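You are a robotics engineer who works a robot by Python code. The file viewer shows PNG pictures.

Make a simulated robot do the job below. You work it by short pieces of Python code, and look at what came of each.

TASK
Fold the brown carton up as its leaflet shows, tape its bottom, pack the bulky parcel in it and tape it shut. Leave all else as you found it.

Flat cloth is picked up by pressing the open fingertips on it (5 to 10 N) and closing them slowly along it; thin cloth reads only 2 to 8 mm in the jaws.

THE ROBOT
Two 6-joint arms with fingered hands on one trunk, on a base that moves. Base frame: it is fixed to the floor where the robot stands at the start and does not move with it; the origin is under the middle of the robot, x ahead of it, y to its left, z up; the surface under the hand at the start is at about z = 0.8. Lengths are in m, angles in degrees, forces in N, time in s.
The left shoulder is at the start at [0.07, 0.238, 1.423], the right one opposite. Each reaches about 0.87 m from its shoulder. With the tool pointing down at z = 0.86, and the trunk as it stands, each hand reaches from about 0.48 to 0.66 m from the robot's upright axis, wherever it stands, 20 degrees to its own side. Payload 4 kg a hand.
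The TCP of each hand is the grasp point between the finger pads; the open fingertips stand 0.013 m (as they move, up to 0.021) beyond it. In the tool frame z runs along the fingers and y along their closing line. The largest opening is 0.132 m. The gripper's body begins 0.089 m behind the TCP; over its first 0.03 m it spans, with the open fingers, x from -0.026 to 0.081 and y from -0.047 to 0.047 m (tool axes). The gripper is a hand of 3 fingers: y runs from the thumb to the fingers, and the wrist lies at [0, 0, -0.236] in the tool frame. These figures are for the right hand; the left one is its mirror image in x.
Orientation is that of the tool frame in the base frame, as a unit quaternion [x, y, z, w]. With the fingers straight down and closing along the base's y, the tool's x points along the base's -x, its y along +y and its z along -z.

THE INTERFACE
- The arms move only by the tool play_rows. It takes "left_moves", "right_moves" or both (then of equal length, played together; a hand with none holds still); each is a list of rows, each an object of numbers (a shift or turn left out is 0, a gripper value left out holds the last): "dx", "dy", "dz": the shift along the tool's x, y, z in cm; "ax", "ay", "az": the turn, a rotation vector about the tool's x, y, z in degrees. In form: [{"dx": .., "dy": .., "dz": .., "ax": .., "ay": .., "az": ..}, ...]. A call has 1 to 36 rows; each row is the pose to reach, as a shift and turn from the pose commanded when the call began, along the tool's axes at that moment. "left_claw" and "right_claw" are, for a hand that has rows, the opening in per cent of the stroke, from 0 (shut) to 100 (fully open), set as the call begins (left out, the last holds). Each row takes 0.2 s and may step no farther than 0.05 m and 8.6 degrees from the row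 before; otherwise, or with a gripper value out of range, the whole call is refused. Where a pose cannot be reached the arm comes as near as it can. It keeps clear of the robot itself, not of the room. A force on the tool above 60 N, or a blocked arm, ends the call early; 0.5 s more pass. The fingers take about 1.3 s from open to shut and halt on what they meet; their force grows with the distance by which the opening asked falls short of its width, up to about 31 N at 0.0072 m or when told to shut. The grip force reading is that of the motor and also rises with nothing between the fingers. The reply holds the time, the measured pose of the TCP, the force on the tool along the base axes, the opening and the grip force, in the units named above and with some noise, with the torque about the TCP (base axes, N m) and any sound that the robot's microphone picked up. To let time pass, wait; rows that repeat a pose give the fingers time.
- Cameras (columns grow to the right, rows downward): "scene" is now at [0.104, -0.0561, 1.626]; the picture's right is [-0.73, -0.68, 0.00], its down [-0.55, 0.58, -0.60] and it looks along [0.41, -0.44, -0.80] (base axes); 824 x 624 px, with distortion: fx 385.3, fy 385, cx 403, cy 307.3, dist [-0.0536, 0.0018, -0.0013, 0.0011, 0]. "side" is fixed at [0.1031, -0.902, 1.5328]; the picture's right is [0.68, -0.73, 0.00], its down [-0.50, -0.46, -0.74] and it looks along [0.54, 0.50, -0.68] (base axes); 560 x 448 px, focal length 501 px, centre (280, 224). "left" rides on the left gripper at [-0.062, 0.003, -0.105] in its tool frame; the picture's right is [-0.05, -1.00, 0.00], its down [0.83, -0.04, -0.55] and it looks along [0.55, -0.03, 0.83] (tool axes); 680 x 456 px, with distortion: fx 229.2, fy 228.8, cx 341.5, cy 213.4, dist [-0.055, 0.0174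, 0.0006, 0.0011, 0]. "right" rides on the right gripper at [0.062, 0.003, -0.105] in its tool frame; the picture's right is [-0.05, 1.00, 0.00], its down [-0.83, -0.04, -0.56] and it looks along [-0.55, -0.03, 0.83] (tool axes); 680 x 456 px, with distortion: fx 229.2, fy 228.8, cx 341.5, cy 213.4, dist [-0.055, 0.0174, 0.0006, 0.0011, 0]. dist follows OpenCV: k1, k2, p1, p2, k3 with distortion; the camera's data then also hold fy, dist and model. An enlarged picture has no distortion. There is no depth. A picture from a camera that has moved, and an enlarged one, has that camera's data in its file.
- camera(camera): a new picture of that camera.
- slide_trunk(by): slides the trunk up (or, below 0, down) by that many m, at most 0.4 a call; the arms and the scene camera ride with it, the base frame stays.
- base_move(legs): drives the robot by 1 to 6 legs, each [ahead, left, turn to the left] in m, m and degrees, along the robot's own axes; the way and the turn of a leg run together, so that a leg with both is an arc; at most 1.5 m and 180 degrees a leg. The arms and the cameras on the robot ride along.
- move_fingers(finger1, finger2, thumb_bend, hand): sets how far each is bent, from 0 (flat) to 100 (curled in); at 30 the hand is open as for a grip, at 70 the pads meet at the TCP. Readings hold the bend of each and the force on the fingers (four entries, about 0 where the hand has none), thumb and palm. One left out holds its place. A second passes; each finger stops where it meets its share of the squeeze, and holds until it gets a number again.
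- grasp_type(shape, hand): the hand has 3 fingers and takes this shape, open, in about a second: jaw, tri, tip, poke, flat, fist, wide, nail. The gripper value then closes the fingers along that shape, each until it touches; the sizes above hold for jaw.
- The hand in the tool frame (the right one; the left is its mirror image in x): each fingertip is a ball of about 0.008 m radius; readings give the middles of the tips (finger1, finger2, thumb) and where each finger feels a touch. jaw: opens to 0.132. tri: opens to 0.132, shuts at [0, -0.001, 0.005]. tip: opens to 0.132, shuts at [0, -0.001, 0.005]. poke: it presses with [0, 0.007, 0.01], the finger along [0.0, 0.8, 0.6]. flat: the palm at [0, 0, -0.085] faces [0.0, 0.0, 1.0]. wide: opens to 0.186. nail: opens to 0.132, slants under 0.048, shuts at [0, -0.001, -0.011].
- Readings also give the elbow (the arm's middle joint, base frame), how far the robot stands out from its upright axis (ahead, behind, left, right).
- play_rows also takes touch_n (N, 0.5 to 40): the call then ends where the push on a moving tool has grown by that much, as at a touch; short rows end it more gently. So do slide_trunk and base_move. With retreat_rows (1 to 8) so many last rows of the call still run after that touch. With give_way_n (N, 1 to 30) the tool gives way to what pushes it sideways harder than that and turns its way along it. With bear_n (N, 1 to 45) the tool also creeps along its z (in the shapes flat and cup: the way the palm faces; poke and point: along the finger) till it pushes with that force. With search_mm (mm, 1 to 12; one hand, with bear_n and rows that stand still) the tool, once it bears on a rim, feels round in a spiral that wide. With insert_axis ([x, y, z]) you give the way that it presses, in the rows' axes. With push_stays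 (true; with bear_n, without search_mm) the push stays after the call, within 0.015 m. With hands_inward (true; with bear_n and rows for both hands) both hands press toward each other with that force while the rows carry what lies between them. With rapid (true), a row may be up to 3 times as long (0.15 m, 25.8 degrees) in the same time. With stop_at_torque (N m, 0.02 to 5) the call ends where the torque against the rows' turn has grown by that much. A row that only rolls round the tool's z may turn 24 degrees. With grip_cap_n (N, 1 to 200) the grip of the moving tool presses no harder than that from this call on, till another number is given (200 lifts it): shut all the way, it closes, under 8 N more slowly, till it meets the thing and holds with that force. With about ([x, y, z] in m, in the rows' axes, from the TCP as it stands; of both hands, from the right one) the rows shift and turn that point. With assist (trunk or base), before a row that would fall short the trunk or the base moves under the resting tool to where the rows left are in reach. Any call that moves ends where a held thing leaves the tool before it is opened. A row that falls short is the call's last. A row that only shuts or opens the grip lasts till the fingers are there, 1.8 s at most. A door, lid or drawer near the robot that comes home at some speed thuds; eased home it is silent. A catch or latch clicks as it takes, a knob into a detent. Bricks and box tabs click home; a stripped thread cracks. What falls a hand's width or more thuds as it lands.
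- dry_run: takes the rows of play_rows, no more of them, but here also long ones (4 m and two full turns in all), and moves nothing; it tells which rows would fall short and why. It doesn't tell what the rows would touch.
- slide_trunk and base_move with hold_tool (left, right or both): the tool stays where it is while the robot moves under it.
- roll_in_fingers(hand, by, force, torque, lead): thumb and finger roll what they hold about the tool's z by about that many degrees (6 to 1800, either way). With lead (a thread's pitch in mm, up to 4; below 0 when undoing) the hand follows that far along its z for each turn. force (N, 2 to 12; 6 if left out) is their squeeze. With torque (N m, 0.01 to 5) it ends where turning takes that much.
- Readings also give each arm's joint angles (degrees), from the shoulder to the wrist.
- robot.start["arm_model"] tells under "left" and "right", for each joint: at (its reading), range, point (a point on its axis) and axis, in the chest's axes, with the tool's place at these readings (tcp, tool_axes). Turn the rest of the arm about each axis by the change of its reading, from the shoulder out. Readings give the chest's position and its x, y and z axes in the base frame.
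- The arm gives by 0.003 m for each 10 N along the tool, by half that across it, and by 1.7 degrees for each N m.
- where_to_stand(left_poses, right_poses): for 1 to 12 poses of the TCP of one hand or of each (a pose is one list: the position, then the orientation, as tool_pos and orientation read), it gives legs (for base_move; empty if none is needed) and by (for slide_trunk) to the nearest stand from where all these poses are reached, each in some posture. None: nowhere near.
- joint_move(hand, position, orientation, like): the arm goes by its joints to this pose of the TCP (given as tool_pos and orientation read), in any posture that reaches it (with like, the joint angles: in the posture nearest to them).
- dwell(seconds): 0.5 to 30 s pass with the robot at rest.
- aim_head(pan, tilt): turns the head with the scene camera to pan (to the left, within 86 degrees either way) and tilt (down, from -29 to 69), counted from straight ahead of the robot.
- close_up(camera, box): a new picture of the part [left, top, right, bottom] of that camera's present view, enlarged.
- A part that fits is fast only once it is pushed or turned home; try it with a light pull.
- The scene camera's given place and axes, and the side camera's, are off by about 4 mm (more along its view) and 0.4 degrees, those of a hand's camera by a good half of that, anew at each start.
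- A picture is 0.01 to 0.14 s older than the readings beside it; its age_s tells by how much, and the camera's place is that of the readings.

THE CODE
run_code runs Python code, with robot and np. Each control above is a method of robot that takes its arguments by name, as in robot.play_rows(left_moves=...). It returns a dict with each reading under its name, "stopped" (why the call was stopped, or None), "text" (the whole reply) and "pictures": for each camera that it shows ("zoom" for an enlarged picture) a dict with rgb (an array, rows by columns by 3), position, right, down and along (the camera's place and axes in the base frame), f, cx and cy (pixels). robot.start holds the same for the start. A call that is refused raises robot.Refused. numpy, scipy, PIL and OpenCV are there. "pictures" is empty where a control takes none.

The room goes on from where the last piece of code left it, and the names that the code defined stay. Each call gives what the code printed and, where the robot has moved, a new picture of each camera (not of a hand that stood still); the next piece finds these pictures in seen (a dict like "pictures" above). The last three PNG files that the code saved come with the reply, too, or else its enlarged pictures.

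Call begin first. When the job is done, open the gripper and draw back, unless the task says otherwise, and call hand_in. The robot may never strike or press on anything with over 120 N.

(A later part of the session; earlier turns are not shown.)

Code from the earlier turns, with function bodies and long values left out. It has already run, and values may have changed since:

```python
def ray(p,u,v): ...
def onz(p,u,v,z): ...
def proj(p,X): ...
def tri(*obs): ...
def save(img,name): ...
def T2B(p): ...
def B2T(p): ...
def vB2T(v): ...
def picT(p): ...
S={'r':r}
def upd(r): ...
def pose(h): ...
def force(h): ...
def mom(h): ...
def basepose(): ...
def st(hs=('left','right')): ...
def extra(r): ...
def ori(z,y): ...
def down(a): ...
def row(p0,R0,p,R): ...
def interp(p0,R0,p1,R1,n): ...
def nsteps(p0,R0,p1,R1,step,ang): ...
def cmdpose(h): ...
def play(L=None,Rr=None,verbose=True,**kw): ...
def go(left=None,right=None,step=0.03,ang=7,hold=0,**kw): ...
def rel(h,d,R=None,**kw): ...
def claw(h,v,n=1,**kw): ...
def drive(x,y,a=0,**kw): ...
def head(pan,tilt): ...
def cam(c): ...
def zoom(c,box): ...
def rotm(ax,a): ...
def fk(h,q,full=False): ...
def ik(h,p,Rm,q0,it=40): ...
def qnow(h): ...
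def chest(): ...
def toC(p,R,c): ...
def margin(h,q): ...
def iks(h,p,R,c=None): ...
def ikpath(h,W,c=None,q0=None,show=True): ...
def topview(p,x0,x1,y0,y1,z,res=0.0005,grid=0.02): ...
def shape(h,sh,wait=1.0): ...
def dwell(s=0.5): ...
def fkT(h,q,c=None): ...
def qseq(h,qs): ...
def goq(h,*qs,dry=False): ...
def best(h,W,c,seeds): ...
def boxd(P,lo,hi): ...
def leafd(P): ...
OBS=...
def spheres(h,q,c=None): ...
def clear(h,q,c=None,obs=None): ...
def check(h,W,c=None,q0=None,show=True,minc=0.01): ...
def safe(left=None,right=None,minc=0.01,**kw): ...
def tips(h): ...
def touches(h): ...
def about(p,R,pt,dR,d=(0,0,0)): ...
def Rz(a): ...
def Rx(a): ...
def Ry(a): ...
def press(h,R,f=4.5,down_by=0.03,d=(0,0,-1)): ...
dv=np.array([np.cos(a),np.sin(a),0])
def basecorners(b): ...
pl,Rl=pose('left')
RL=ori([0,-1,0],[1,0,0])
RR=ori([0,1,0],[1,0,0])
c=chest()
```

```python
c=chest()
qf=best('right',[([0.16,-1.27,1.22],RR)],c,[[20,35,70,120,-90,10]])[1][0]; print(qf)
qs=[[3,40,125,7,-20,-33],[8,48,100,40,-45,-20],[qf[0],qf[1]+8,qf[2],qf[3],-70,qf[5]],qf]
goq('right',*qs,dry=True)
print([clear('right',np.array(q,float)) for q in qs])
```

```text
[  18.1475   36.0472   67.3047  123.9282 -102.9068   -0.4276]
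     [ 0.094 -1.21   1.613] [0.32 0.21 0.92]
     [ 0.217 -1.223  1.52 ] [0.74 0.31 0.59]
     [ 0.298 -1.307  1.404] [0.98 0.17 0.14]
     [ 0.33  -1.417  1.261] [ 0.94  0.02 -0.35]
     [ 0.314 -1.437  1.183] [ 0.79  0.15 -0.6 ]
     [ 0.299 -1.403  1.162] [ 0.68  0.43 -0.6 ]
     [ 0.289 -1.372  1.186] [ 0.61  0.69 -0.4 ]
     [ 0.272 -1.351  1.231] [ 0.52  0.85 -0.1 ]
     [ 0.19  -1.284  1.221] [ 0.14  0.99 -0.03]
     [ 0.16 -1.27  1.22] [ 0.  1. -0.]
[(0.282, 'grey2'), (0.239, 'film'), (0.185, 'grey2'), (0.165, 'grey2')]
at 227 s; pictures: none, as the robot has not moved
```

```python
goq('right',*qs)
safe(left=([0.15,-0.875,1.22],RL),right=([0.15,-1.25,1.22],RR))
c2=chest(); c2[2]=1.23
print(clear('left',qnow('left'),c2),clear('right',qnow('right'),c2))
upd(robot.slide_trunk(by=1.23-chest()[2])); st()
```

```text
R p[ 0.1608 -1.2683  1.2191] z[0. 1. 0.] y[ 1. -0.  0.] F[0.4 0.1 0.6] M[-0.03  0.01  0.04] gap 0.1316 g 0.0 ff [0.1, 0.1, 0.0, 0.0, 0.0, 0.0] q[17.3, 36.2, 0.0, 68.7, 124.5, -101.9, -0.4]
  t 238.8 base [-0.332 -0.996  0.2  ] chest z 1.4835 stopped: None ['left_touch: [[-0.0105, 0.0057, 0.0048], [0.0119, 0.005, 0.0049], [-0.0001, -0.0038, 0.0037]]', "right joints allow a turn about the tool's z of: [170.0, -170.0]"]
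    l [ 0.15  -0.875  1.22 ] q [ 11.  19.  88. 109. -91.  10.] err 0.000 mg 24 jump 2 clear (0.138, 'leaflet')
    r [ 0.15 -1.25  1.22] q [ 14.  36.  74. 125. -99.   1.] err 0.000 mg 14 jump 3 clear (0.165, 'grey2')
 L p[ 0.1483 -0.8717  1.2194] z[-0. -1. -0.] y[ 1. -0. -0.] F[-0.3 -0.6 -0.4] M[ 0.11 -0.    0.01] gap 0.0054 g 20.2 ff [10.0, 9.0, 0.1, 0.1, 19.0, 0.1] q[11.4, 19.4, 0.0, 88.4, 109.5, -90.9, 10.0]
 R p[ 0.1494 -1.2496  1.2205] z[ 0.  1. -0.] y[ 1. -0.  0.] F[0.2 0.1 0.1] M[ 0.01 -0.02  0.04] gap 0.1316 g 0.1 ff [0.2, 0.0, 0.0, 0.0, 0.1, 0.0] q[13.3, 36.4, 0.0, 75.3, 125.2, -98.2, 1.1]
  t 240.4 base [-0.332 -0.996  0.2  ] chest z 1.4835 stopped: None ['left_touch: [[-0.0114, 0.0047, 0.0042], [0.0129, 0.0055, 0.0048], [0.0001, -0.0037, 0.0041]]', "left joints allow a turn about the tool's z of: [180.0, -160.0]", "right joints allow a turn about the tool's z of: [170.0, -170.0]"]
(0.04, 'leaflet') (-0.041, 'grey2')
 L p[ 0.1491 -0.8746  0.9665] z[-0. -1.  0.] y[ 1. -0. -0.] F[-0.3  0.5 -0.6] M[ 0.1  -0.04  0.  ] gap 0.0053 g 20.5 ff [10.3, 9.0, 0.0, 0.0, 19.2, 0.0] q[11.5, 19.4, 0.0, 88.7, 109.5, -90.8, 10.3]
 R p[ 0.1493 -1.2499  0.9695] z[ 0.  1. -0.] y[ 1. -0.  0.] F[ 0.7 -0.1 -0.5] M[ 0.01 -0.   -0.01] gap 0.1316 g 0.1 ff [0.0, 0.1, 0.1, 0.0, 0.1, 0.0] q[13.6, 36.4, 0.0, 75.2, 125.3, -98.3, 1.4]
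  t 244.0 base [-0.332 -0.996  0.2  ] chest z 1.2289 stopped: None ['left_touch: [[-0.0117, 0.0048, 0.0054], [0.0121, 0.0057, 0.0051], [-0.0006, -0.0038, 0.0042]]']
at 244 s; pictures: scene, right, left, side
```

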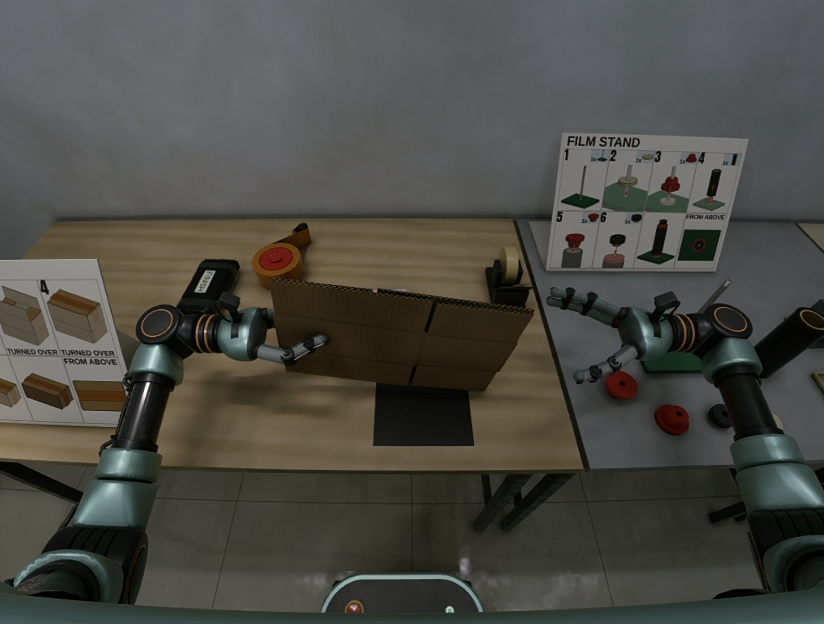

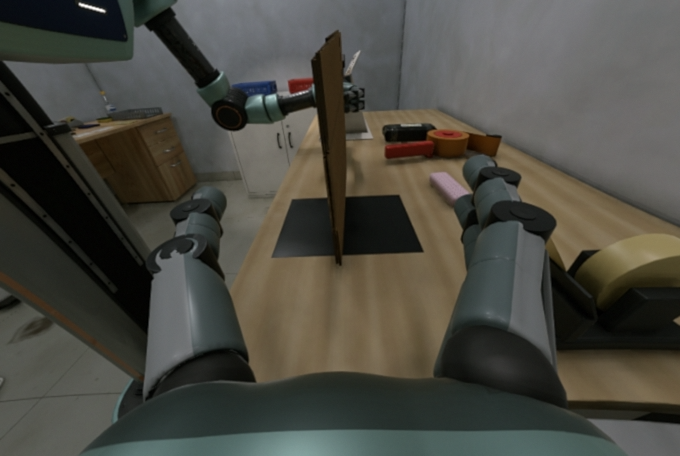

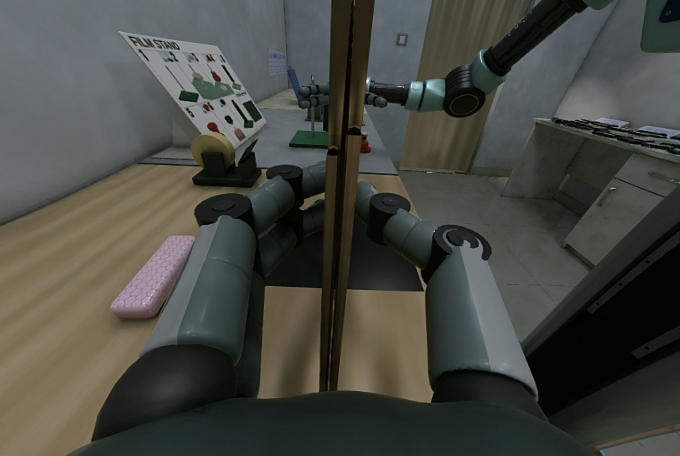

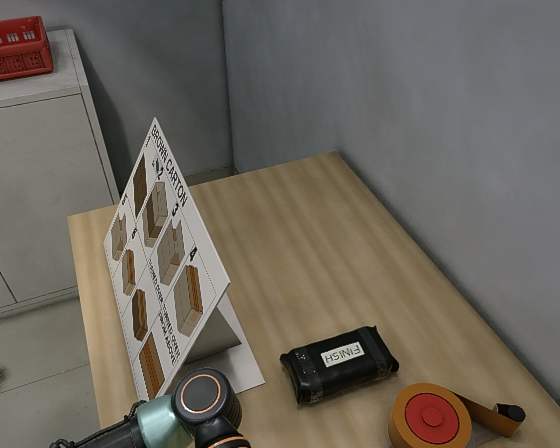

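```python
Sc=picT(seen['scene']); Ls=picT(seen['left']); Rs=picT(seen['right'])
print('rod top',tri((Sc,728,281),(Ls,313,77)))
print('tube base',onz(Sc,755,368,0.8),'caps',onz(Sc,621,385,0.82),onz(Sc,671,418,0.82))
print('carton right top',tri((Sc,533,310),(Rs,326,45)),'bottom',tri((Sc,485,391),(Rs,339,264)))
OBS['grey2']=lambda P:np.minimum(boxd(P,[0.24,-1.60,0.8],[0.32,-1.52,0.98]),boxd(P,[0.1,-2,0.8],[0.4,-1.62,1.0]))
OBS['grey']=lambda P:boxd(P,[0.05,-1.7,0.8],[0.4,-1.34,0.84])
go(left=([0.15,-0.875,0.912],RL),step=0.005,touch_n=3)
```

```text
rod top (array([ 0.2326, -1.5311,  0.9933]), [0.0011, 0.0011])
tube base [ 0.1818 -1.6919  0.8   ] caps [ 0.138  -1.3895  0.82  ] [ 0.0729 -1.4561  0.82  ]
carton right top (array([ 0.1401, -1.1705,  1.0387]), [0.0046, 0.0046]) bottom (array([ 0.1369, -1.1421,  0.8061]), [0.0019, 0.0019])
 L p[ 0.1493 -0.8738  0.9213] z[ 0.   -1.    0.01] y[1. 0. 0.] F[0.2 0.7 1.1] M[-0.08  0.01 -0.01] gap 0.0055 g 19.5 ff [12.0, 7.4, 0.0, 0.0, 19.4, 0.0] q[11.5, 17.1, 0.0, 80.6, 107.3, -93.2, 2.2]
  t 246.7 base [-0.332 -0.996  0.2  ] chest z 1.2289 stopped: stopped in row 11 (left hand): the force on the tool changed by as much as was asked; the commanded pose now lies on the row's line, as far along as the tool got ['left_touch: [[-0.0113, 0.0048, 0.0039], [0.0114, 0.0059, 0.0043], [0.0006, -0.0048, 0.0049]]', "left joints allow a turn about the tool's z of: [170.0, -170.0]", "stopped in row 11 (left hand): the force on the tool changed by as much as was asked; the commanded pose now lies on the row's line, as far along as the tool got"]
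at 247 s; pictures: scene, right, left, side
```

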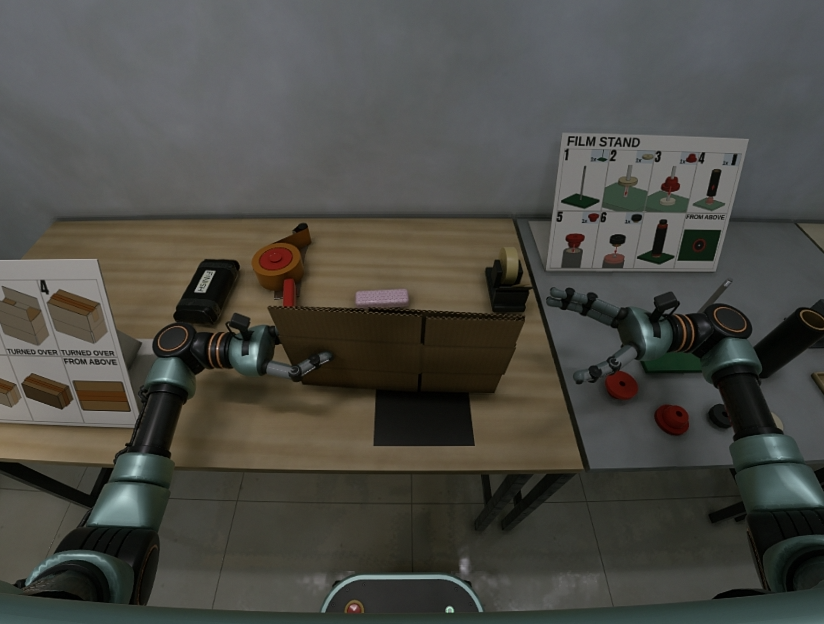

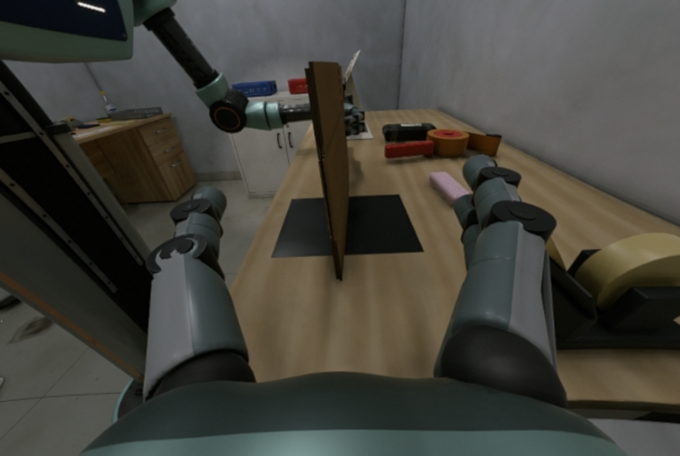

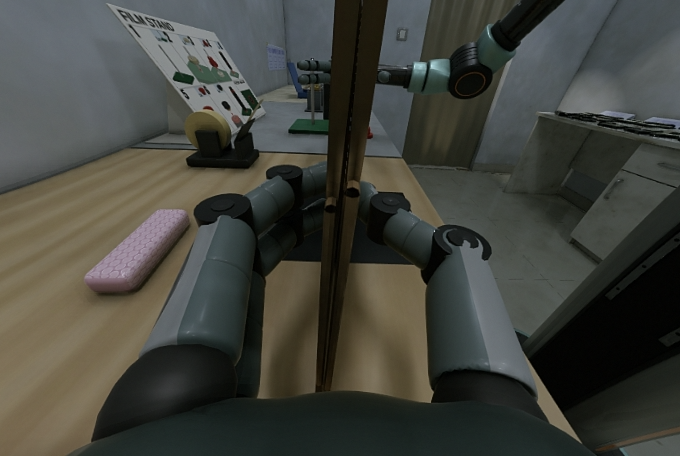

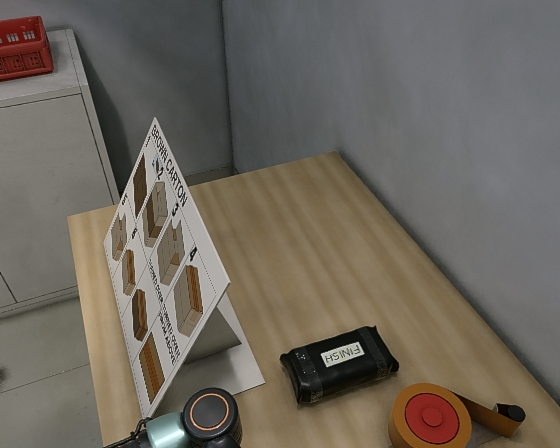

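```python
OBS['grey2']=lambda P:np.minimum(boxd(P,[0.222,-1.542,0.8],[0.244,-1.52,1.0]),boxd(P,[0.14,-1.75,0.8],[0.23,-1.64,1.0]))
upd(robot.play_rows(right_moves=[{}]*4,right_claw=35))
safe(right=[([0.138,-1.20,0.95],RR),([0.138,-1.19,0.918],RR)])
safe(right=([0.138,-1.10,0.918],RR),step=0.008,touch_n=3)
upd(robot.play_rows(right_moves=[{}]*3,right_claw=13))
go(right=([0.15,-1.10,0.918],RR),step=0.005)
upd(robot.play_rows(left_moves=[{}]*3,left_claw=13)); st()
go(left=([0.15,-0.875,0.918],RL),right=([0.15,-1.04,0.918],RR),step=0.002,touch_n=3)
```

```text
r [ 0.138 -1.2    0.95 ] q [ 10.  31.  81. 121. -95.   2.] err 0.000 mg 18 jump 2 clear (0.038, 'grey2')
    r [ 0.138 -1.19   0.918] q [ 10.  27.  76. 117. -96.  -2.] err 0.000 mg 19 jump 2 clear (0.014, 'grey')
 R p[ 0.1381 -1.1915  0.9193] z[ 0.  1. -0.] y[ 1. -0. -0.] F[-0.6 -0.8  0.5] M[-0.01  0.    0.01] gap 0.047 g 0.0 ff [0.0, 0.0, 0.0, 0.0, 0.0, 0.1] q[9.9, 27.9, 0.0, 76.9, 117.1, -95.6, -1.9]
  t 251.1 base [-0.332 -0.996  0.2  ] chest z 1.2289 stopped: None ['left_touch: [[-0.0106, 0.0051, 0.0041], [0.0123, 0.0057, 0.0058], [0.0002, -0.004, 0.0039]]', "right joints allow a turn about the tool's z of: [170.0, -170.0]"]
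    r [ 0.138 -1.1    0.918] q [  9.  16.  84. 106. -91.   3.] err 0.000 mg 21 jump 3 clear (0.023, 'grey')
 R p[ 0.1378 -1.099   0.9165] z[-0.01  1.   -0.  ] y[1.   0.01 0.  ] F[-0.6  0.7  1. ] M[-0.01 -0.    0.01] gap 0.047 g 0.0 ff [0.0, 0.0, 0.1, 0.1, 0.0, 0.0] q[8.5, 16.0, 0.0, 84.4, 105.8, -91.6, 3.1]
  t 255.2 base [-0.332 -0.996  0.2  ] chest z 1.2305 stopped: None ['left_touch: [[-0.0107, 0.0045, 0.0054], [0.0116, 0.0062, 0.0045], [0.0001, -0.004, 0.0038]]', "right joints allow a turn about the tool's z of: [170.0, -170.0]"]
 R p[ 0.1497 -1.1004  0.92  ] z[0.   1.   0.01] y[ 1. -0. -0.] F[-0.5 -0.1 -0.2] M[-0.02 -0.02  0.  ] gap 0.0169 g 0.0 ff [0.0, 0.1, 0.0, 0.1, 0.4, 0.1] q[10.6, 15.6, 0.0, 81.9, 105.8, -91.8, 2.7]
  t 258.0 base [-0.332 -0.996  0.2  ] chest z 1.2305 stopped: None ['left_touch: [[-0.0112, 0.0048, 0.0045], [0.0114, 0.0042, 0.0053], [0.0001, -0.0044, 0.0034]]', 'right_touch: [-, -, [0.0002, -0.0105, 0.0047]]', "right joints allow a turn about the tool's z of: [170.0, -170.0]"]
 L p[ 0.1505 -0.8744  0.9208] z[-0. -1. -0.] y[ 1. -0.  0.] F[-0.9 -0.1 -0.9] M[ 0.01 -0.04  0.01] gap 0.0159 g 0.1 ff [0.0, 0.0, 0.0, 0.1, 0.0, 0.0] q[11.6, 17.1, 0.0, 80.6, 106.8, -93.1, 2.4]
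 R p[ 0.1502 -1.0999  0.9195] z[0.   1.   0.01] y[ 1. -0. -0.] F[-0.1  0.7  0.1] M[-0.05  0.01 -0.03] gap 0.0182 g 0.0 ff [0.0, 0.0, 0.1, 0.1, 0.0, 0.1] q[10.6, 15.5, 0.0, 81.8, 105.7, -91.8, 2.6]
  t 260.1 base [-0.332 -0.996  0.2  ] chest z 1.2305 stopped: None ['left_mean force: [-0.07, 0.02, 0.11]', 'right_mean force: [-0.05, -0.1, 0.13]', "left joints allow a turn about the tool's z of: [170.0, -170.0]"]
 L p[ 0.1513 -0.8728  0.92  ] z[-0. -1. -0.] y[ 1. -0.  0.] F[-0.   1.5 -1.7] M[ 0.01 -0.    0.01] gap 0.0159 g 0.2 ff [0.0, 0.0, 0.0, 0.0, 0.0, 2.2] q[11.6, 17.1, 0.0, 80.4, 106.8, -93.2, 2.2]
 R p[ 0.1501 -1.0527  0.9179] z[ 0.  1. -0.] y[ 1. -0. -0.] F[-0.6 -2.1 -0.2] M[0.   0.   0.03] gap 0.0182 g 0.1 ff [0.0, 0.1, 0.1, 0.0, 0.0, 2.0] q[10.2, 8.7, 0.0, 84.4, 98.5, -90.5, 4.6]
  t 265.9 base [-0.332 -0.996  0.2  ] chest z 1.2305 stopped: stopped in row 26 (left hand): the force on the tool changed by as much as was asked; the commanded pose now lies on the row's line, as far along as the tool got ["left joints allow a turn about the tool's z of: [170.0, -170.0]", "right joints allow a turn about the tool's z of: [160.0, -170.0]", "stopped in row 26 (left hand): the force on the tool changed by as much as was asked; the commanded pose now lies on the row's line, as far along as the tool got"]
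at 266 s; pictures: scene, right, left, side
```

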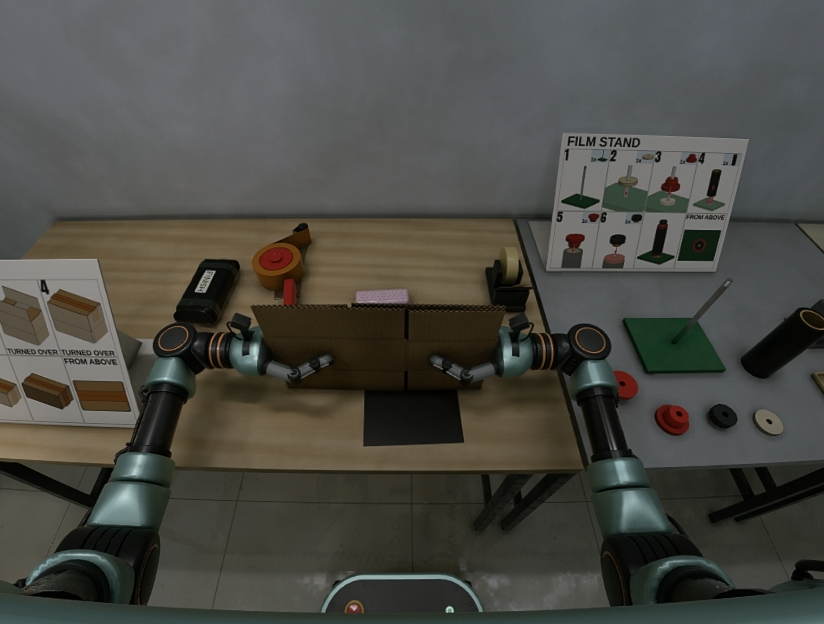

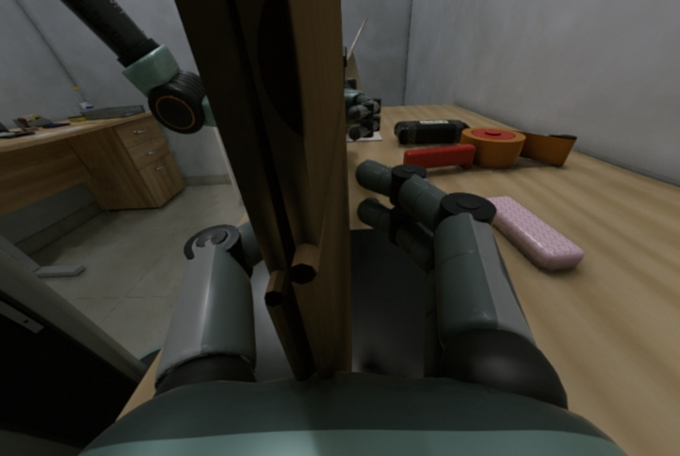

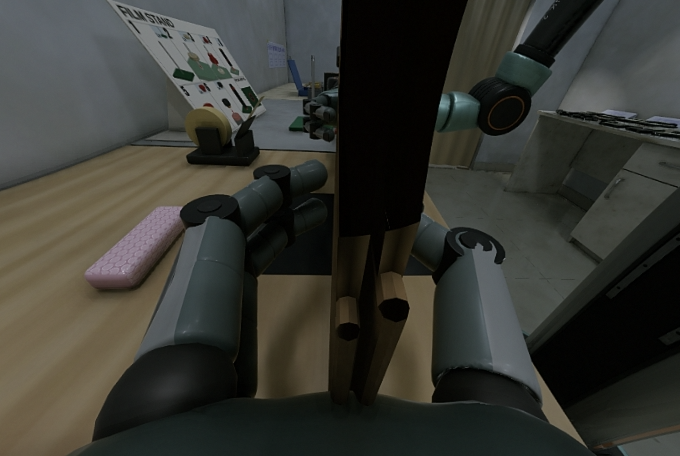

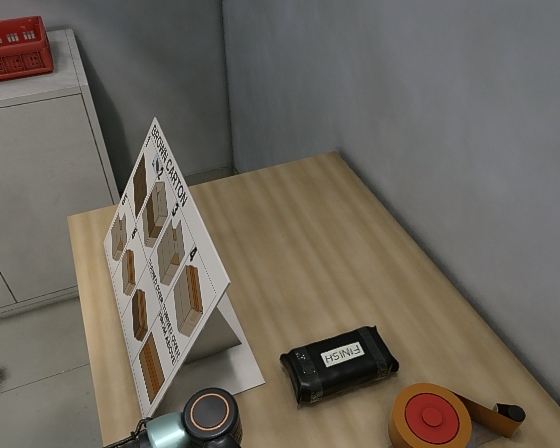

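```python
Sc=picT(seen['scene'])
print('mat now',onz(Sc,363,446,0.8),onz(Sc,464,442,0.8))
MAT0=np.array([[0.2548,-0.9432],[0.2551,-1.113],[0.0368,-1.1129],[0.0364,-0.9435]])
yl,yr=-0.873,-1.0527
def both(yl,yr,z=0.919,x=0.15,RL_=None,RR_=None,**kw):
    r=go(left=([x,yl,z],RL_ or RL),right=([x,yr,z],RR_ or RR),verbose=False,**kw)
    print('D %.4f'%(pose('left')[0][1]-pose('right')[0][1]),'F',force('left').round(1),force('right').round(1),'ff',S['r']['left_finger forces'],S['r']['right_finger forces'],r['stopped'])
    return r
both(yl-0.001,yr+0.001,hold=2)
both(yl-0.001,yr+0.001,z=0.927,step=0.004,hold=1)
upd(robot.play_rows(left_moves=[{}]*4,right_moves=[{}]*4,left_claw=55,right_claw=55)); st()
```

```text
mat now [ 0.0357 -0.927   0.8   ] [ 0.0431 -1.0962  0.8   ]
D 0.1767 F [0.8 4.3 0.6] [ 0.  -4.2 -0.6] ff [0.0, 0.0, 0.0, 0.1, 0.0, 4.2] [0.0, 0.0, 0.0, 0.0, 0.1, 3.9] None
D 0.1794 F [-0.5  4.5 -1. ] [-0.3 -3.9 -0.7] ff [0.0, 0.1, 0.0, 0.0, 0.0, 4.0] [0.1, 0.0, 0.0, 0.0, 0.0, 3.9] None
 L p[ 0.1486 -0.8737  0.9255] z[-0. -1.  0.] y[ 1. -0.  0.] F[-0.3  3.6 -0.9] M[-0.05 -0.02  0.02] gap 0.0724 g 0.0 ff [0.0, 0.0, 0.0, 0.1, 0.1, 4.0] q[11.2, 17.4, 0.0, 81.9, 107.3, -92.7, 3.3]
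 R p[ 0.1492 -1.053   0.9268] z[ 0.  1. -0.] y[ 1.   -0.    0.01] F[-0.2 -4.5 -1.1] M[ 0.07 -0.    0.02] gap 0.0727 g 0.0 ff [0.0, 0.0, 0.0, 0.1, 0.0, 3.9] q[10.1, 8.8, 0.0, 85.9, 98.6, -90.3, 5.6]
  t 269.6 base [-0.332 -0.996  0.2  ] chest z 1.2305 stopped: None ['left_mean force: [1.62, 3.66, -0.64]', 'right_mean force: [-1.7, -3.41, -0.42]', "left joints allow a turn about the tool's z of: [170.0, -160.0]", "right joints allow a turn about the tool's z of: [160.0, -170.0]"]
at 270 s; pictures: scene, right, left, side
```

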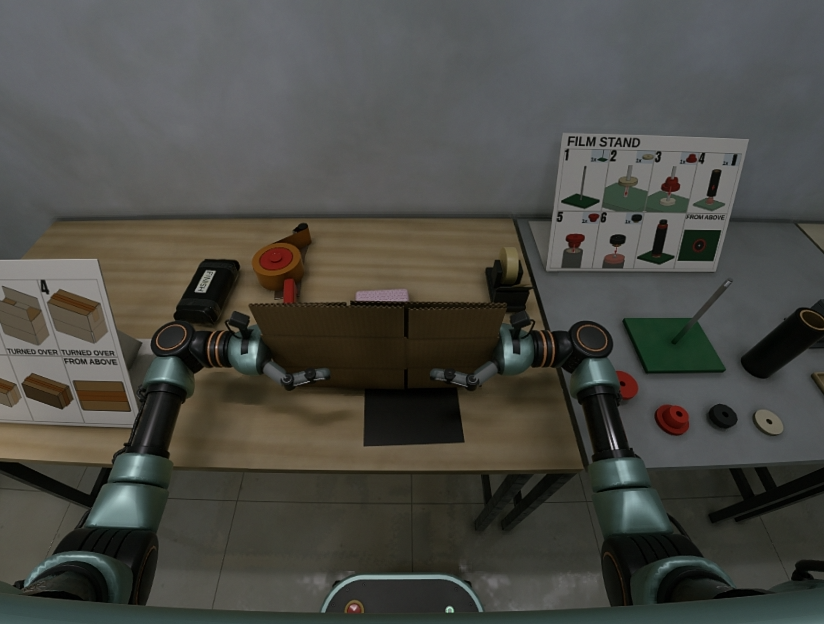

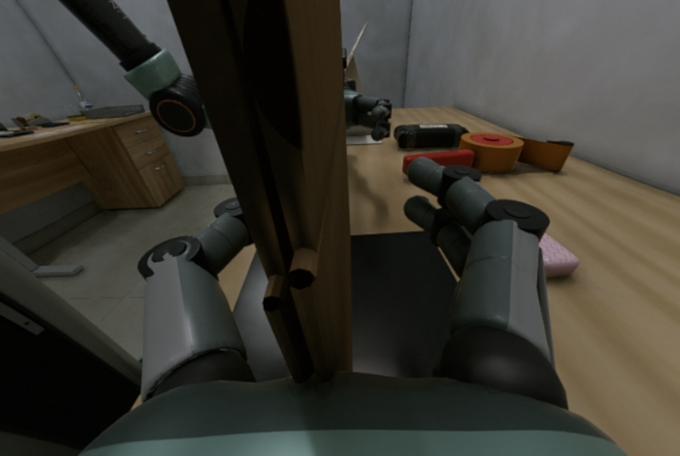

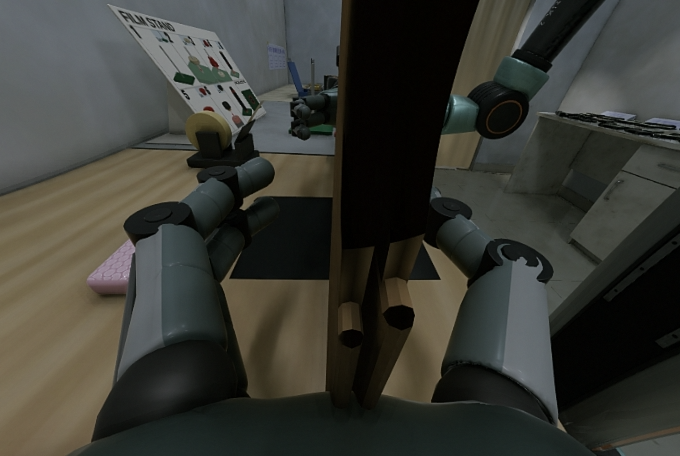

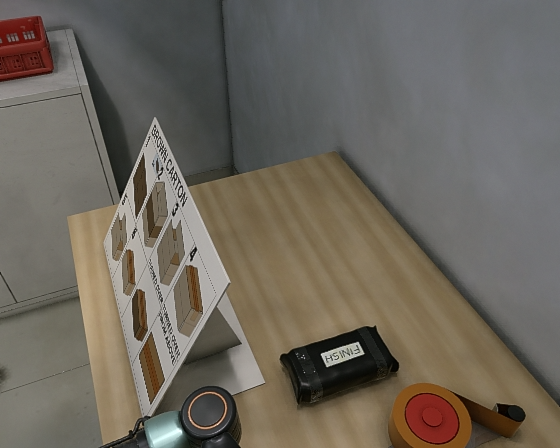

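```python
fmax=0
for k in range(2,12):
    both(yl-0.001*k,yr+0.001*k,z=0.927,hold=1)
    f=S['r']['left_finger forces'][5]
    if f>25 or f<fmax-2: break
    fmax=max(f,fmax)
print(k)
```

```text
D 0.1760 F [ 0.3  6.8 -0.6] [ 0.4 -6.9 -0.6] ff [0.0, 0.0, 0.0, 0.0, 0.0, 6.5] [0.0, 0.1, 0.1, 0.1, 0.1, 6.4] None
D 0.1765 F [-2.   8.3  0.1] [-0.2 -7.8 -0.5] ff [0.0, 0.0, 0.0, 0.0, 0.0, 7.7] [0.0, 0.0, 0.1, 0.0, 0.1, 7.9] None
D 0.1736 F [ 0.3  7.5 -1.5] [-0.4 -7.6  0.1] ff [0.0, 0.0, 0.1, 0.0, 0.0, 7.8] [0.0, 0.1, 0.0, 0.1, 0.0, 7.6] None
D 0.1729 F [0.4 6.7 0.7] [ 0.8 -7.4 -0.5] ff [0.0, 0.1, 0.0, 0.0, 0.0, 6.9] [0.0, 0.1, 0.0, 0.1, 0.0, 7.0] None
D 0.1711 F [-0.4  6.3  0.1] [ 0.1 -7.5 -0.9] ff [0.0, 0.0, 0.1, 0.0, 0.1, 6.3] [0.0, 0.0, 0.0, 0.1, 0.1, 6.2] None
D 0.1688 F [ 0.2  5.9 -0.4] [ 0.5 -4.6 -0.1] ff [0.1, 0.0, 0.1, 0.0, 0.0, 5.8] [0.0, 0.0, 0.1, 0.0, 0.3, 5.6] None
D 0.1677 F [ 0.4  6.6 -0.6] [-0.3 -7.1 -0.8] ff [0.1, 0.3, 0.1, 0.0, 0.1, 7.0] [0.0, 0.0, 0.0, 0.0, 1.1, 6.2] None
D 0.1656 F [ 0.8  8.2 -0.6] [-0.2 -8.   0.6] ff [0.4, 0.7, 0.0, 0.0, 0.1, 8.1] [0.1, 0.0, 0.1, 0.0, 2.4, 6.6] None
D 0.1654 F [ 0.5  9.3 -0.9] [-1.2 -8.5 -1. ] ff [0.4, 0.6, 0.0, 0.0, 0.1, 8.7] [0.0, 0.1, 0.1, 0.1, 2.6, 9.2] None
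D 0.1636 F [ 1.8 11.4 -0.4] [ -1.6 -11.3  -0.5] ff [0.9, 0.8, 0.1, 0.0, 0.0, 11.6] [0.0, 0.0, 0.0, 0.0, 3.5, 10.2] None
11
at 277 s; pictures: scene, right, left, side
```

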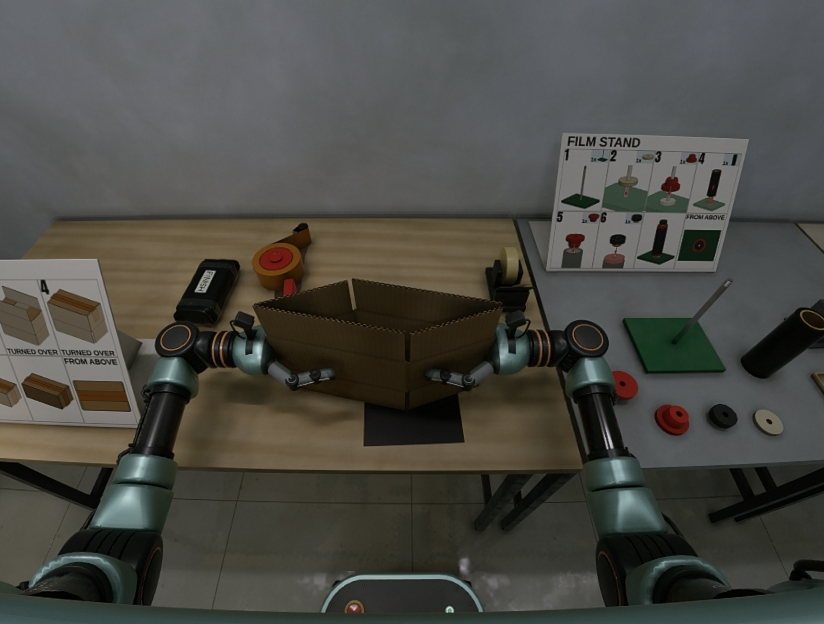

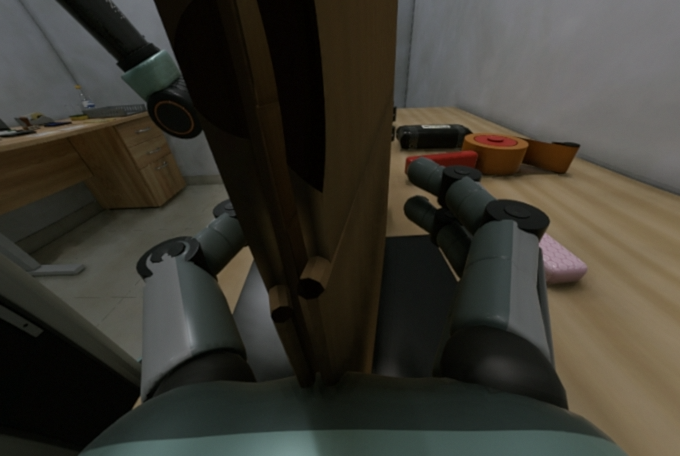

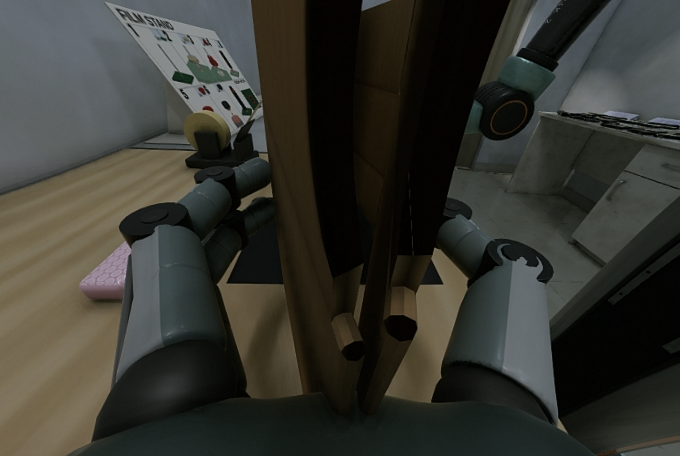

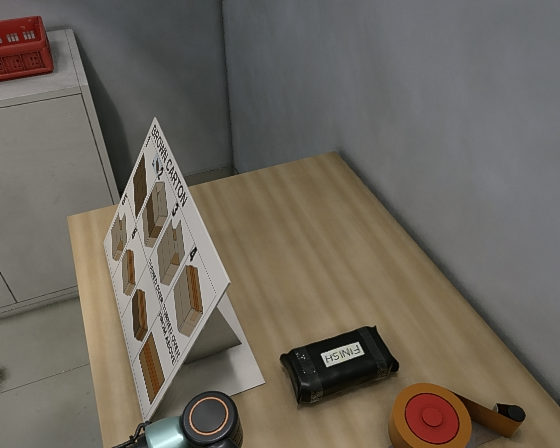

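```python
upd(robot.move_fingers(finger1=0,finger2=0,thumb_bend=0,hand='left'))
upd(robot.move_fingers(finger1=0,finger2=0,thumb_bend=0,hand='right')); dwell(0.5); st()
LL,WW=0.214,0.138
def diag(t): t=np.radians(t); return np.sqrt(LL**2+WW**2+2*LL*WW*np.cos(t))
def alphaL(t): t=np.radians(t); return np.degrees(np.arctan2(WW*np.sin(t),LL+WW*np.cos(t)))
CEN=np.array([0.15,-0.963,0.927])
def openpose(t,cen=None,yaw=0,extra=0.0):
    cen=CEN if cen is None else np.array(cen)
    b=t/2-alphaL(t)           # bisector against the diagonal
    dd=Rz(-b+yaw).apply([0,1,0]); d=diag(t)/2+extra
    Rl=Rz(yaw)*RL; Rr=Rz(yaw)*RR
    return (cen+dd*d+Rl.apply([0,0,0.0865]),Rl),(cen-dd*d+Rr.apply([0,0,0.0865]),Rr)
print(openpose(33)[0][0],openpose(33)[1][0])
def rep():
    print('t',S['r']['t'],'F',force('left').round(1),force('right').round(1),'ff',S['r']['left_finger forces'],S['r']['right_finger forces'],S['r']['stopped'])
for t in (38,45,52,60,67):
    l,r_=openpose(t); go(left=l,right=r_,step=0.002,hold=1,verbose=False); print(t,end=' '); rep()
    if abs(force('left')[1])>12: break
```

```text
L p[ 0.1482 -0.8845  0.9256] z[ 0.01 -1.    0.  ] y[1.   0.01 0.  ] F[0.6 2.6 0.2] M[-0.05 -0.01 -0.01] gap 0.1849 g 1.7 ff [0.0, 0.1, 0.0, 0.1, 0.1, 3.5] q[10.8, 16.1, 0.0, 83.0, 105.9, -91.9, 3.9]
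 R p[ 0.15   -1.0423  0.9263] z[0.   1.   0.01] y[ 1. -0.  0.] F[-0.6 -4.5  0.4] M[ 0.   -0.01 -0.02] gap 0.1829 g 1.8 ff [0.1, 0.0, 0.1, 0.0, 0.0, 3.3] q[10.2, 7.3, 0.0, 85.9, 97.4, -90.2, 5.8]
  t 280.0 base [-0.332 -0.996  0.2  ] chest z 1.2305 stopped: None ['left_mean force: [1.59, 2.62, -0.22]', 'right_mean force: [-1.12, -3.16, -0.43]']
[ 0.1608 -0.8807  0.927 ] [ 0.1392 -1.0453  0.927 ]
38 t 281.7 F [-0.3  2.4 -0.5] [-1.1 -1.6 -0.4] ff [0.0, 0.0, 0.0, 0.0, 0.1, 1.9] [0.1, 0.1, 0.0, 0.0, 0.0, 1.9] None
45 t 282.7 F [-0.5  3.4  0. ] [-1.1 -2.6 -0.3] ff [0.0, 0.0, 0.0, 0.1, 0.0, 3.0] [0.0, 0.0, 0.0, 0.0, 0.0, 3.0] None
52 t 283.7 F [ 0.6  3.1 -0.9] [ 0.  -2.  -0.5] ff [0.1, 0.0, 0.1, 0.0, 0.1, 3.0] [0.1, 0.0, 0.0, 0.0, 0.0, 2.9] None
60 t 284.8 F [ 0.5  3.  -0.3] [-0.3 -2.5 -0.2] ff [0.0, 0.1, 0.0, 0.1, 0.1, 2.7] [0.1, 0.0, 0.1, 0.0, 0.0, 2.8] None
67 t 285.7 F [-0.2  2.2 -0.5] [ 0.2 -2.4 -0.8] ff [0.0, 0.0, 0.0, 0.0, 0.0, 2.6] [0.0, 0.0, 0.0, 0.1, 0.0, 2.5] None
at 286 s; pictures: scene, right, left, side
```

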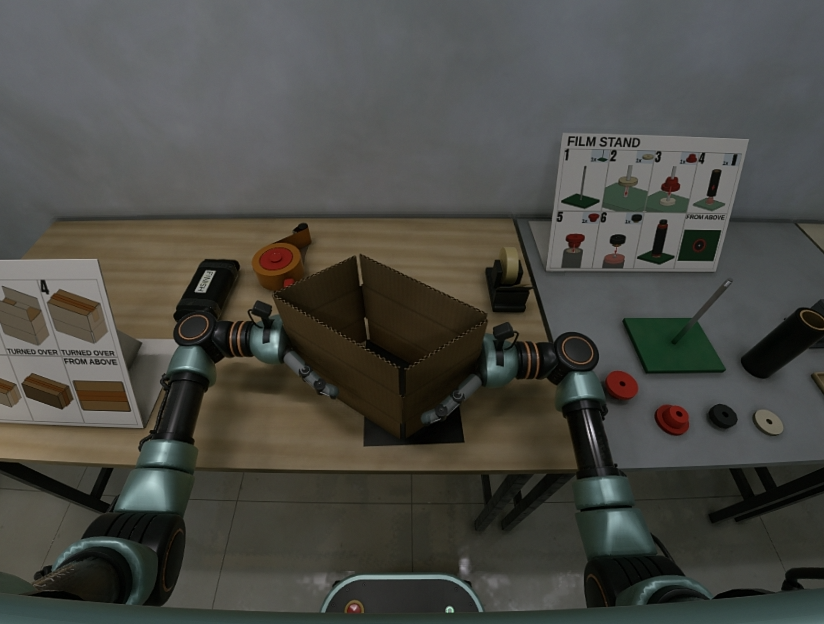

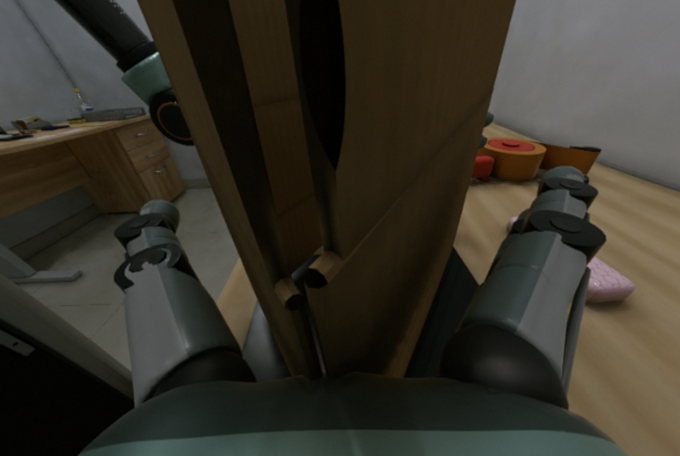

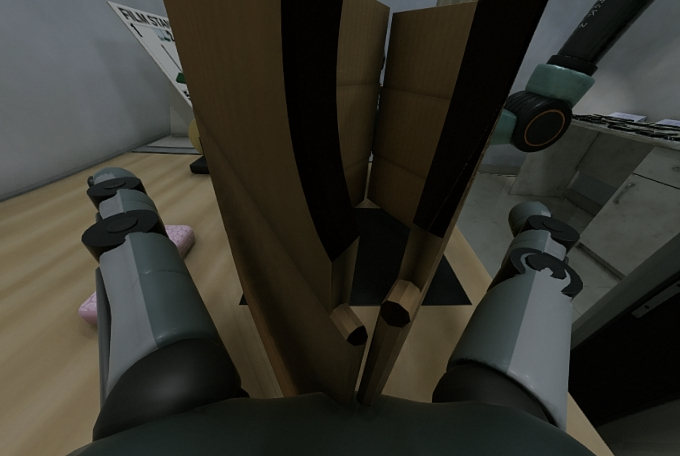

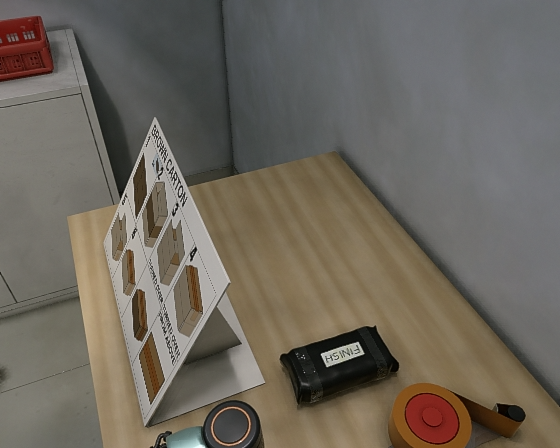

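```python
for t in (74,80,86,90,94,98,102):
    l,r_=openpose(t); go(left=l,right=r_,step=0.002,hold=1,verbose=False); print(t,end=' '); rep()
    if abs(force('left')[1])>7 or max(S['r']['left_finger forces'][:5]+S['r']['right_finger forces'][:5])>1.5: break
st()
```

```text
74 t 286.8 F [ 0.4  1.6 -0.4] [-0.  -2.4 -0.2] ff [0.0, 0.0, 0.0, 0.0, 0.0, 2.3] [0.0, 0.0, 0.0, 0.0, 0.0, 2.3] None
80 t 288.0 F [ 0.8  1.4 -0.5] [-1.  -1.8 -1.3] ff [0.0, 0.0, 0.0, 0.0, 0.0, 2.1] [0.0, 0.1, 0.0, 0.0, 0.0, 2.0] None
86 t 289.1 F [ 0.2  2.1 -0.8] [-0.5 -1.3 -0.4] ff [0.1, 0.0, 0.0, 0.0, 0.0, 1.9] [0.0, 0.0, 0.0, 0.0, 0.0, 1.9] None
90 t 290.4 F [2.3 3.2 0.4] [-2.  -2.  -0.7] ff [0.0, 0.0, 0.0, 0.0, 0.0, 3.4] [0.1, 0.0, 0.0, 0.1, 2.9, 1.8] None
 L p[ 0.1773 -0.924   0.9267] z[-0. -1.  0.] y[ 1.   -0.    0.01] F[2.3 3.2 0.4] M[-0.08  0.04 -0.19] gap 0.1848 g 1.6 ff [0.0, 0.0, 0.0, 0.0, 0.0, 3.4] q[16.2, 9.3, 0.0, 77.6, 99.2, -92.3, 3.4]
 R p[ 0.124  -1.0019  0.9288] z[-0.01  1.    0.  ] y[1.   0.01 0.  ] F[-2.  -2.  -0.7] M[0.06 0.01 0.15] gap 0.1841 g 2.4 ff [0.1, 0.0, 0.0, 0.1, 2.9, 1.8] q[5.7, 1.2, 0.0, 92.3, 91.3, -90.2, 7.8]
  t 290.4 base [-0.332 -0.996  0.2  ] chest z 1.2305 stopped: None ['right_touch: [-, -, [-0.0003, -0.0898, -0.004]]', "left joints allow a turn about the tool's z of: [170.0, -160.0]", "right joints allow a turn about the tool's z of: [160.0, -180.0]"]
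at 290 s; pictures: scene, right, left, side
```

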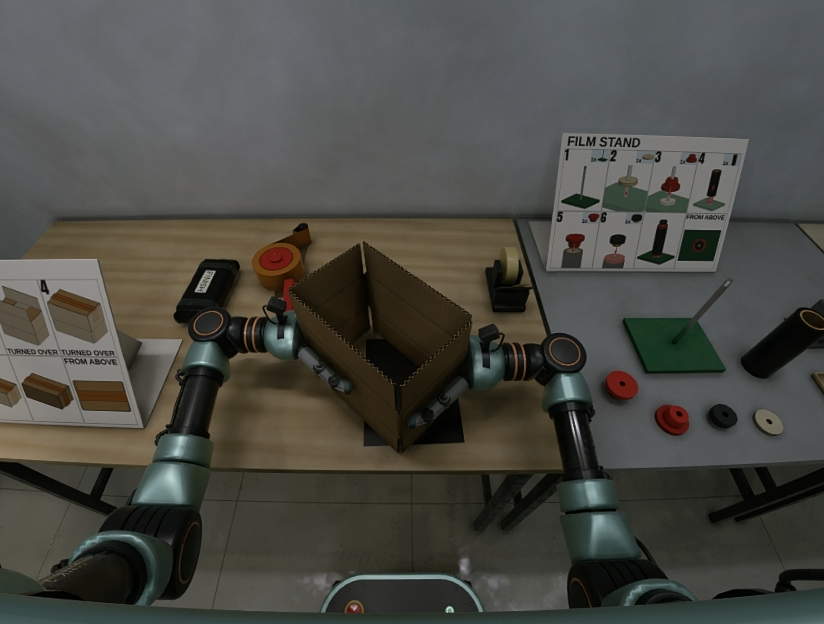

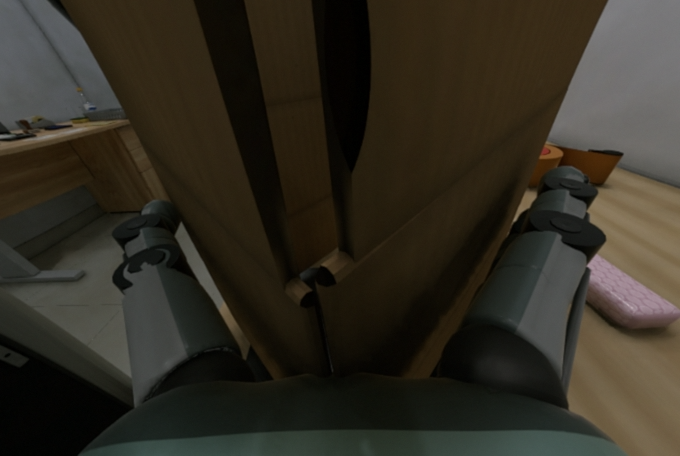

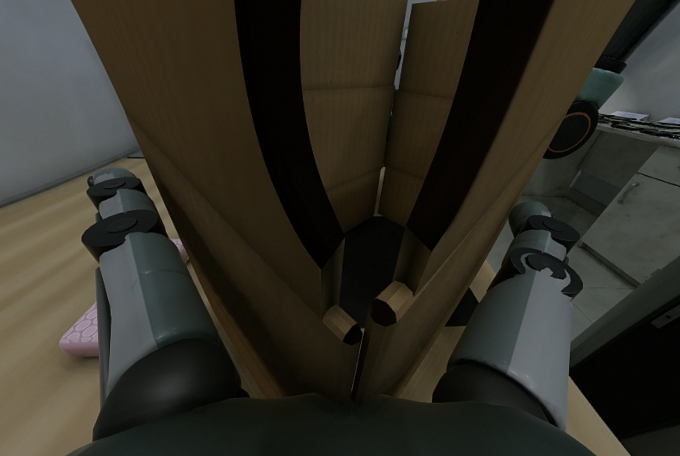

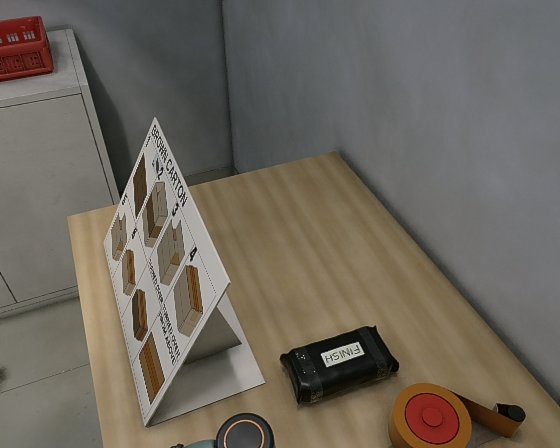

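```python
l,r_=openpose(88); go(left=l,right=r_,step=0.002,hold=1,verbose=False); rep()
shape('right','wide',0); shape('left','wide',0.5); rep(); print(S['r']['left_fingertips'],S['r']['right_fingertips'])
for t in (90,93,96,99,102,105):
    l,r_=openpose(t); go(left=l,right=r_,step=0.002,hold=1,verbose=False); print(t,end=' '); rep()
    if abs(force('left')[1])>7 or max(S['r']['left_finger forces'][:5]+S['r']['right_finger forces'][:5])>2.5: break
st()
```

```text
t 291.3 F [ 0.8  2.3 -0.4] [ 0.  -1.5 -0.7] ff [0.1, 0.0, 0.1, 0.0, 0.1, 2.0] [0.0, 0.1, 0.0, 0.1, 0.6, 1.7] None
t 293.6 F [ 0.4  1.2 -0.7] [-0.1 -1.6 -0.5] ff [0.1, 0.0, 0.1, 0.0, 0.0, 1.4] [0.0, 0.0, 0.0, 0.0, 0.0, 1.3] None
[[-0.0121, 0.0992, -0.0096], [0.012, 0.0989, -0.0094], [0.0002, -0.1027, -0.0154]] [[0.0123, 0.1014, -0.0126], [-0.0118, 0.1003, -0.0103], [0.0004, -0.101, -0.0162]]
90 t 294.5 F [0.9 0.9 0.2] [-1.2 -1.3  0. ] ff [0.3, 0.0, 0.0, 0.1, 0.0, 1.3] [0.0, 0.0, 0.0, 0.1, 0.0, 1.5] None
93 t 295.8 F [ 0.3  2.2 -1.1] [-1.1 -2.4 -0.2] ff [0.0, 1.5, 0.0, 0.0, 0.0, 0.8] [0.0, 0.0, 0.1, 0.1, 0.1, 2.0] None
96 t 296.9 F [ 0.9  2.1 -0.1] [-0.9 -1.3 -1.1] ff [0.1, 1.0, 0.0, 0.1, 0.5, 0.8] [0.1, 0.1, 0.1, 0.0, 0.4, 1.5] None
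99 t 298.2 F [ 0.1  5.5 -0.4] [ 0.6 -6.2 -0.6] ff [1.6, 0.9, 0.0, 0.1, 3.6, 1.5] [0.4, 2.3, 0.1, 0.0, 1.4, 1.8] None
 L p[ 0.1792 -0.9336  0.9279] z[-0.   -1.   -0.01] y[ 1. -0. -0.] F[ 0.1  5.5 -0.4] M[-0.03  0.03 -0.24] gap 0.1855 g 0.0 ff [1.6, 0.9, 0.0, 0.1, 3.6, 1.5] q[16.4, 8.1, 0.0, 78.0, 97.7, -92.3, 4.6]
 R p[ 0.1215 -0.9922  0.9277] z[ 0.  1. -0.] y[ 1. -0.  0.] F[ 0.6 -6.2 -0.6] M[ 0.02 -0.01 -0.14] gap 0.1857 g 0.1 ff [0.4, 2.3, 0.1, 0.0, 1.4, 1.8] q[4.7, -0.5, 0.0, 93.5, 89.5, -89.7, 8.1]
  t 298.2 base [-0.332 -0.996  0.2  ] chest z 1.2305 stopped: None ['left_touch: [[-0.0103, 0.0793, -0.0203], [0.0126, 0.0794, -0.0199], [-0.0003, -0.097, -0.0107]]', 'right_touch: [[0.0116, 0.097, -0.0073], [-0.0112, 0.0818, -0.0209], [0.0006, -0.0969, -0.0101]]', "left joints allow a turn about the tool's z of: [170.0, -160.0]", "right joints allow a turn about the tool's z of: [160.0, -180.0]"]
at 298 s; pictures: scene, right, left, side
```

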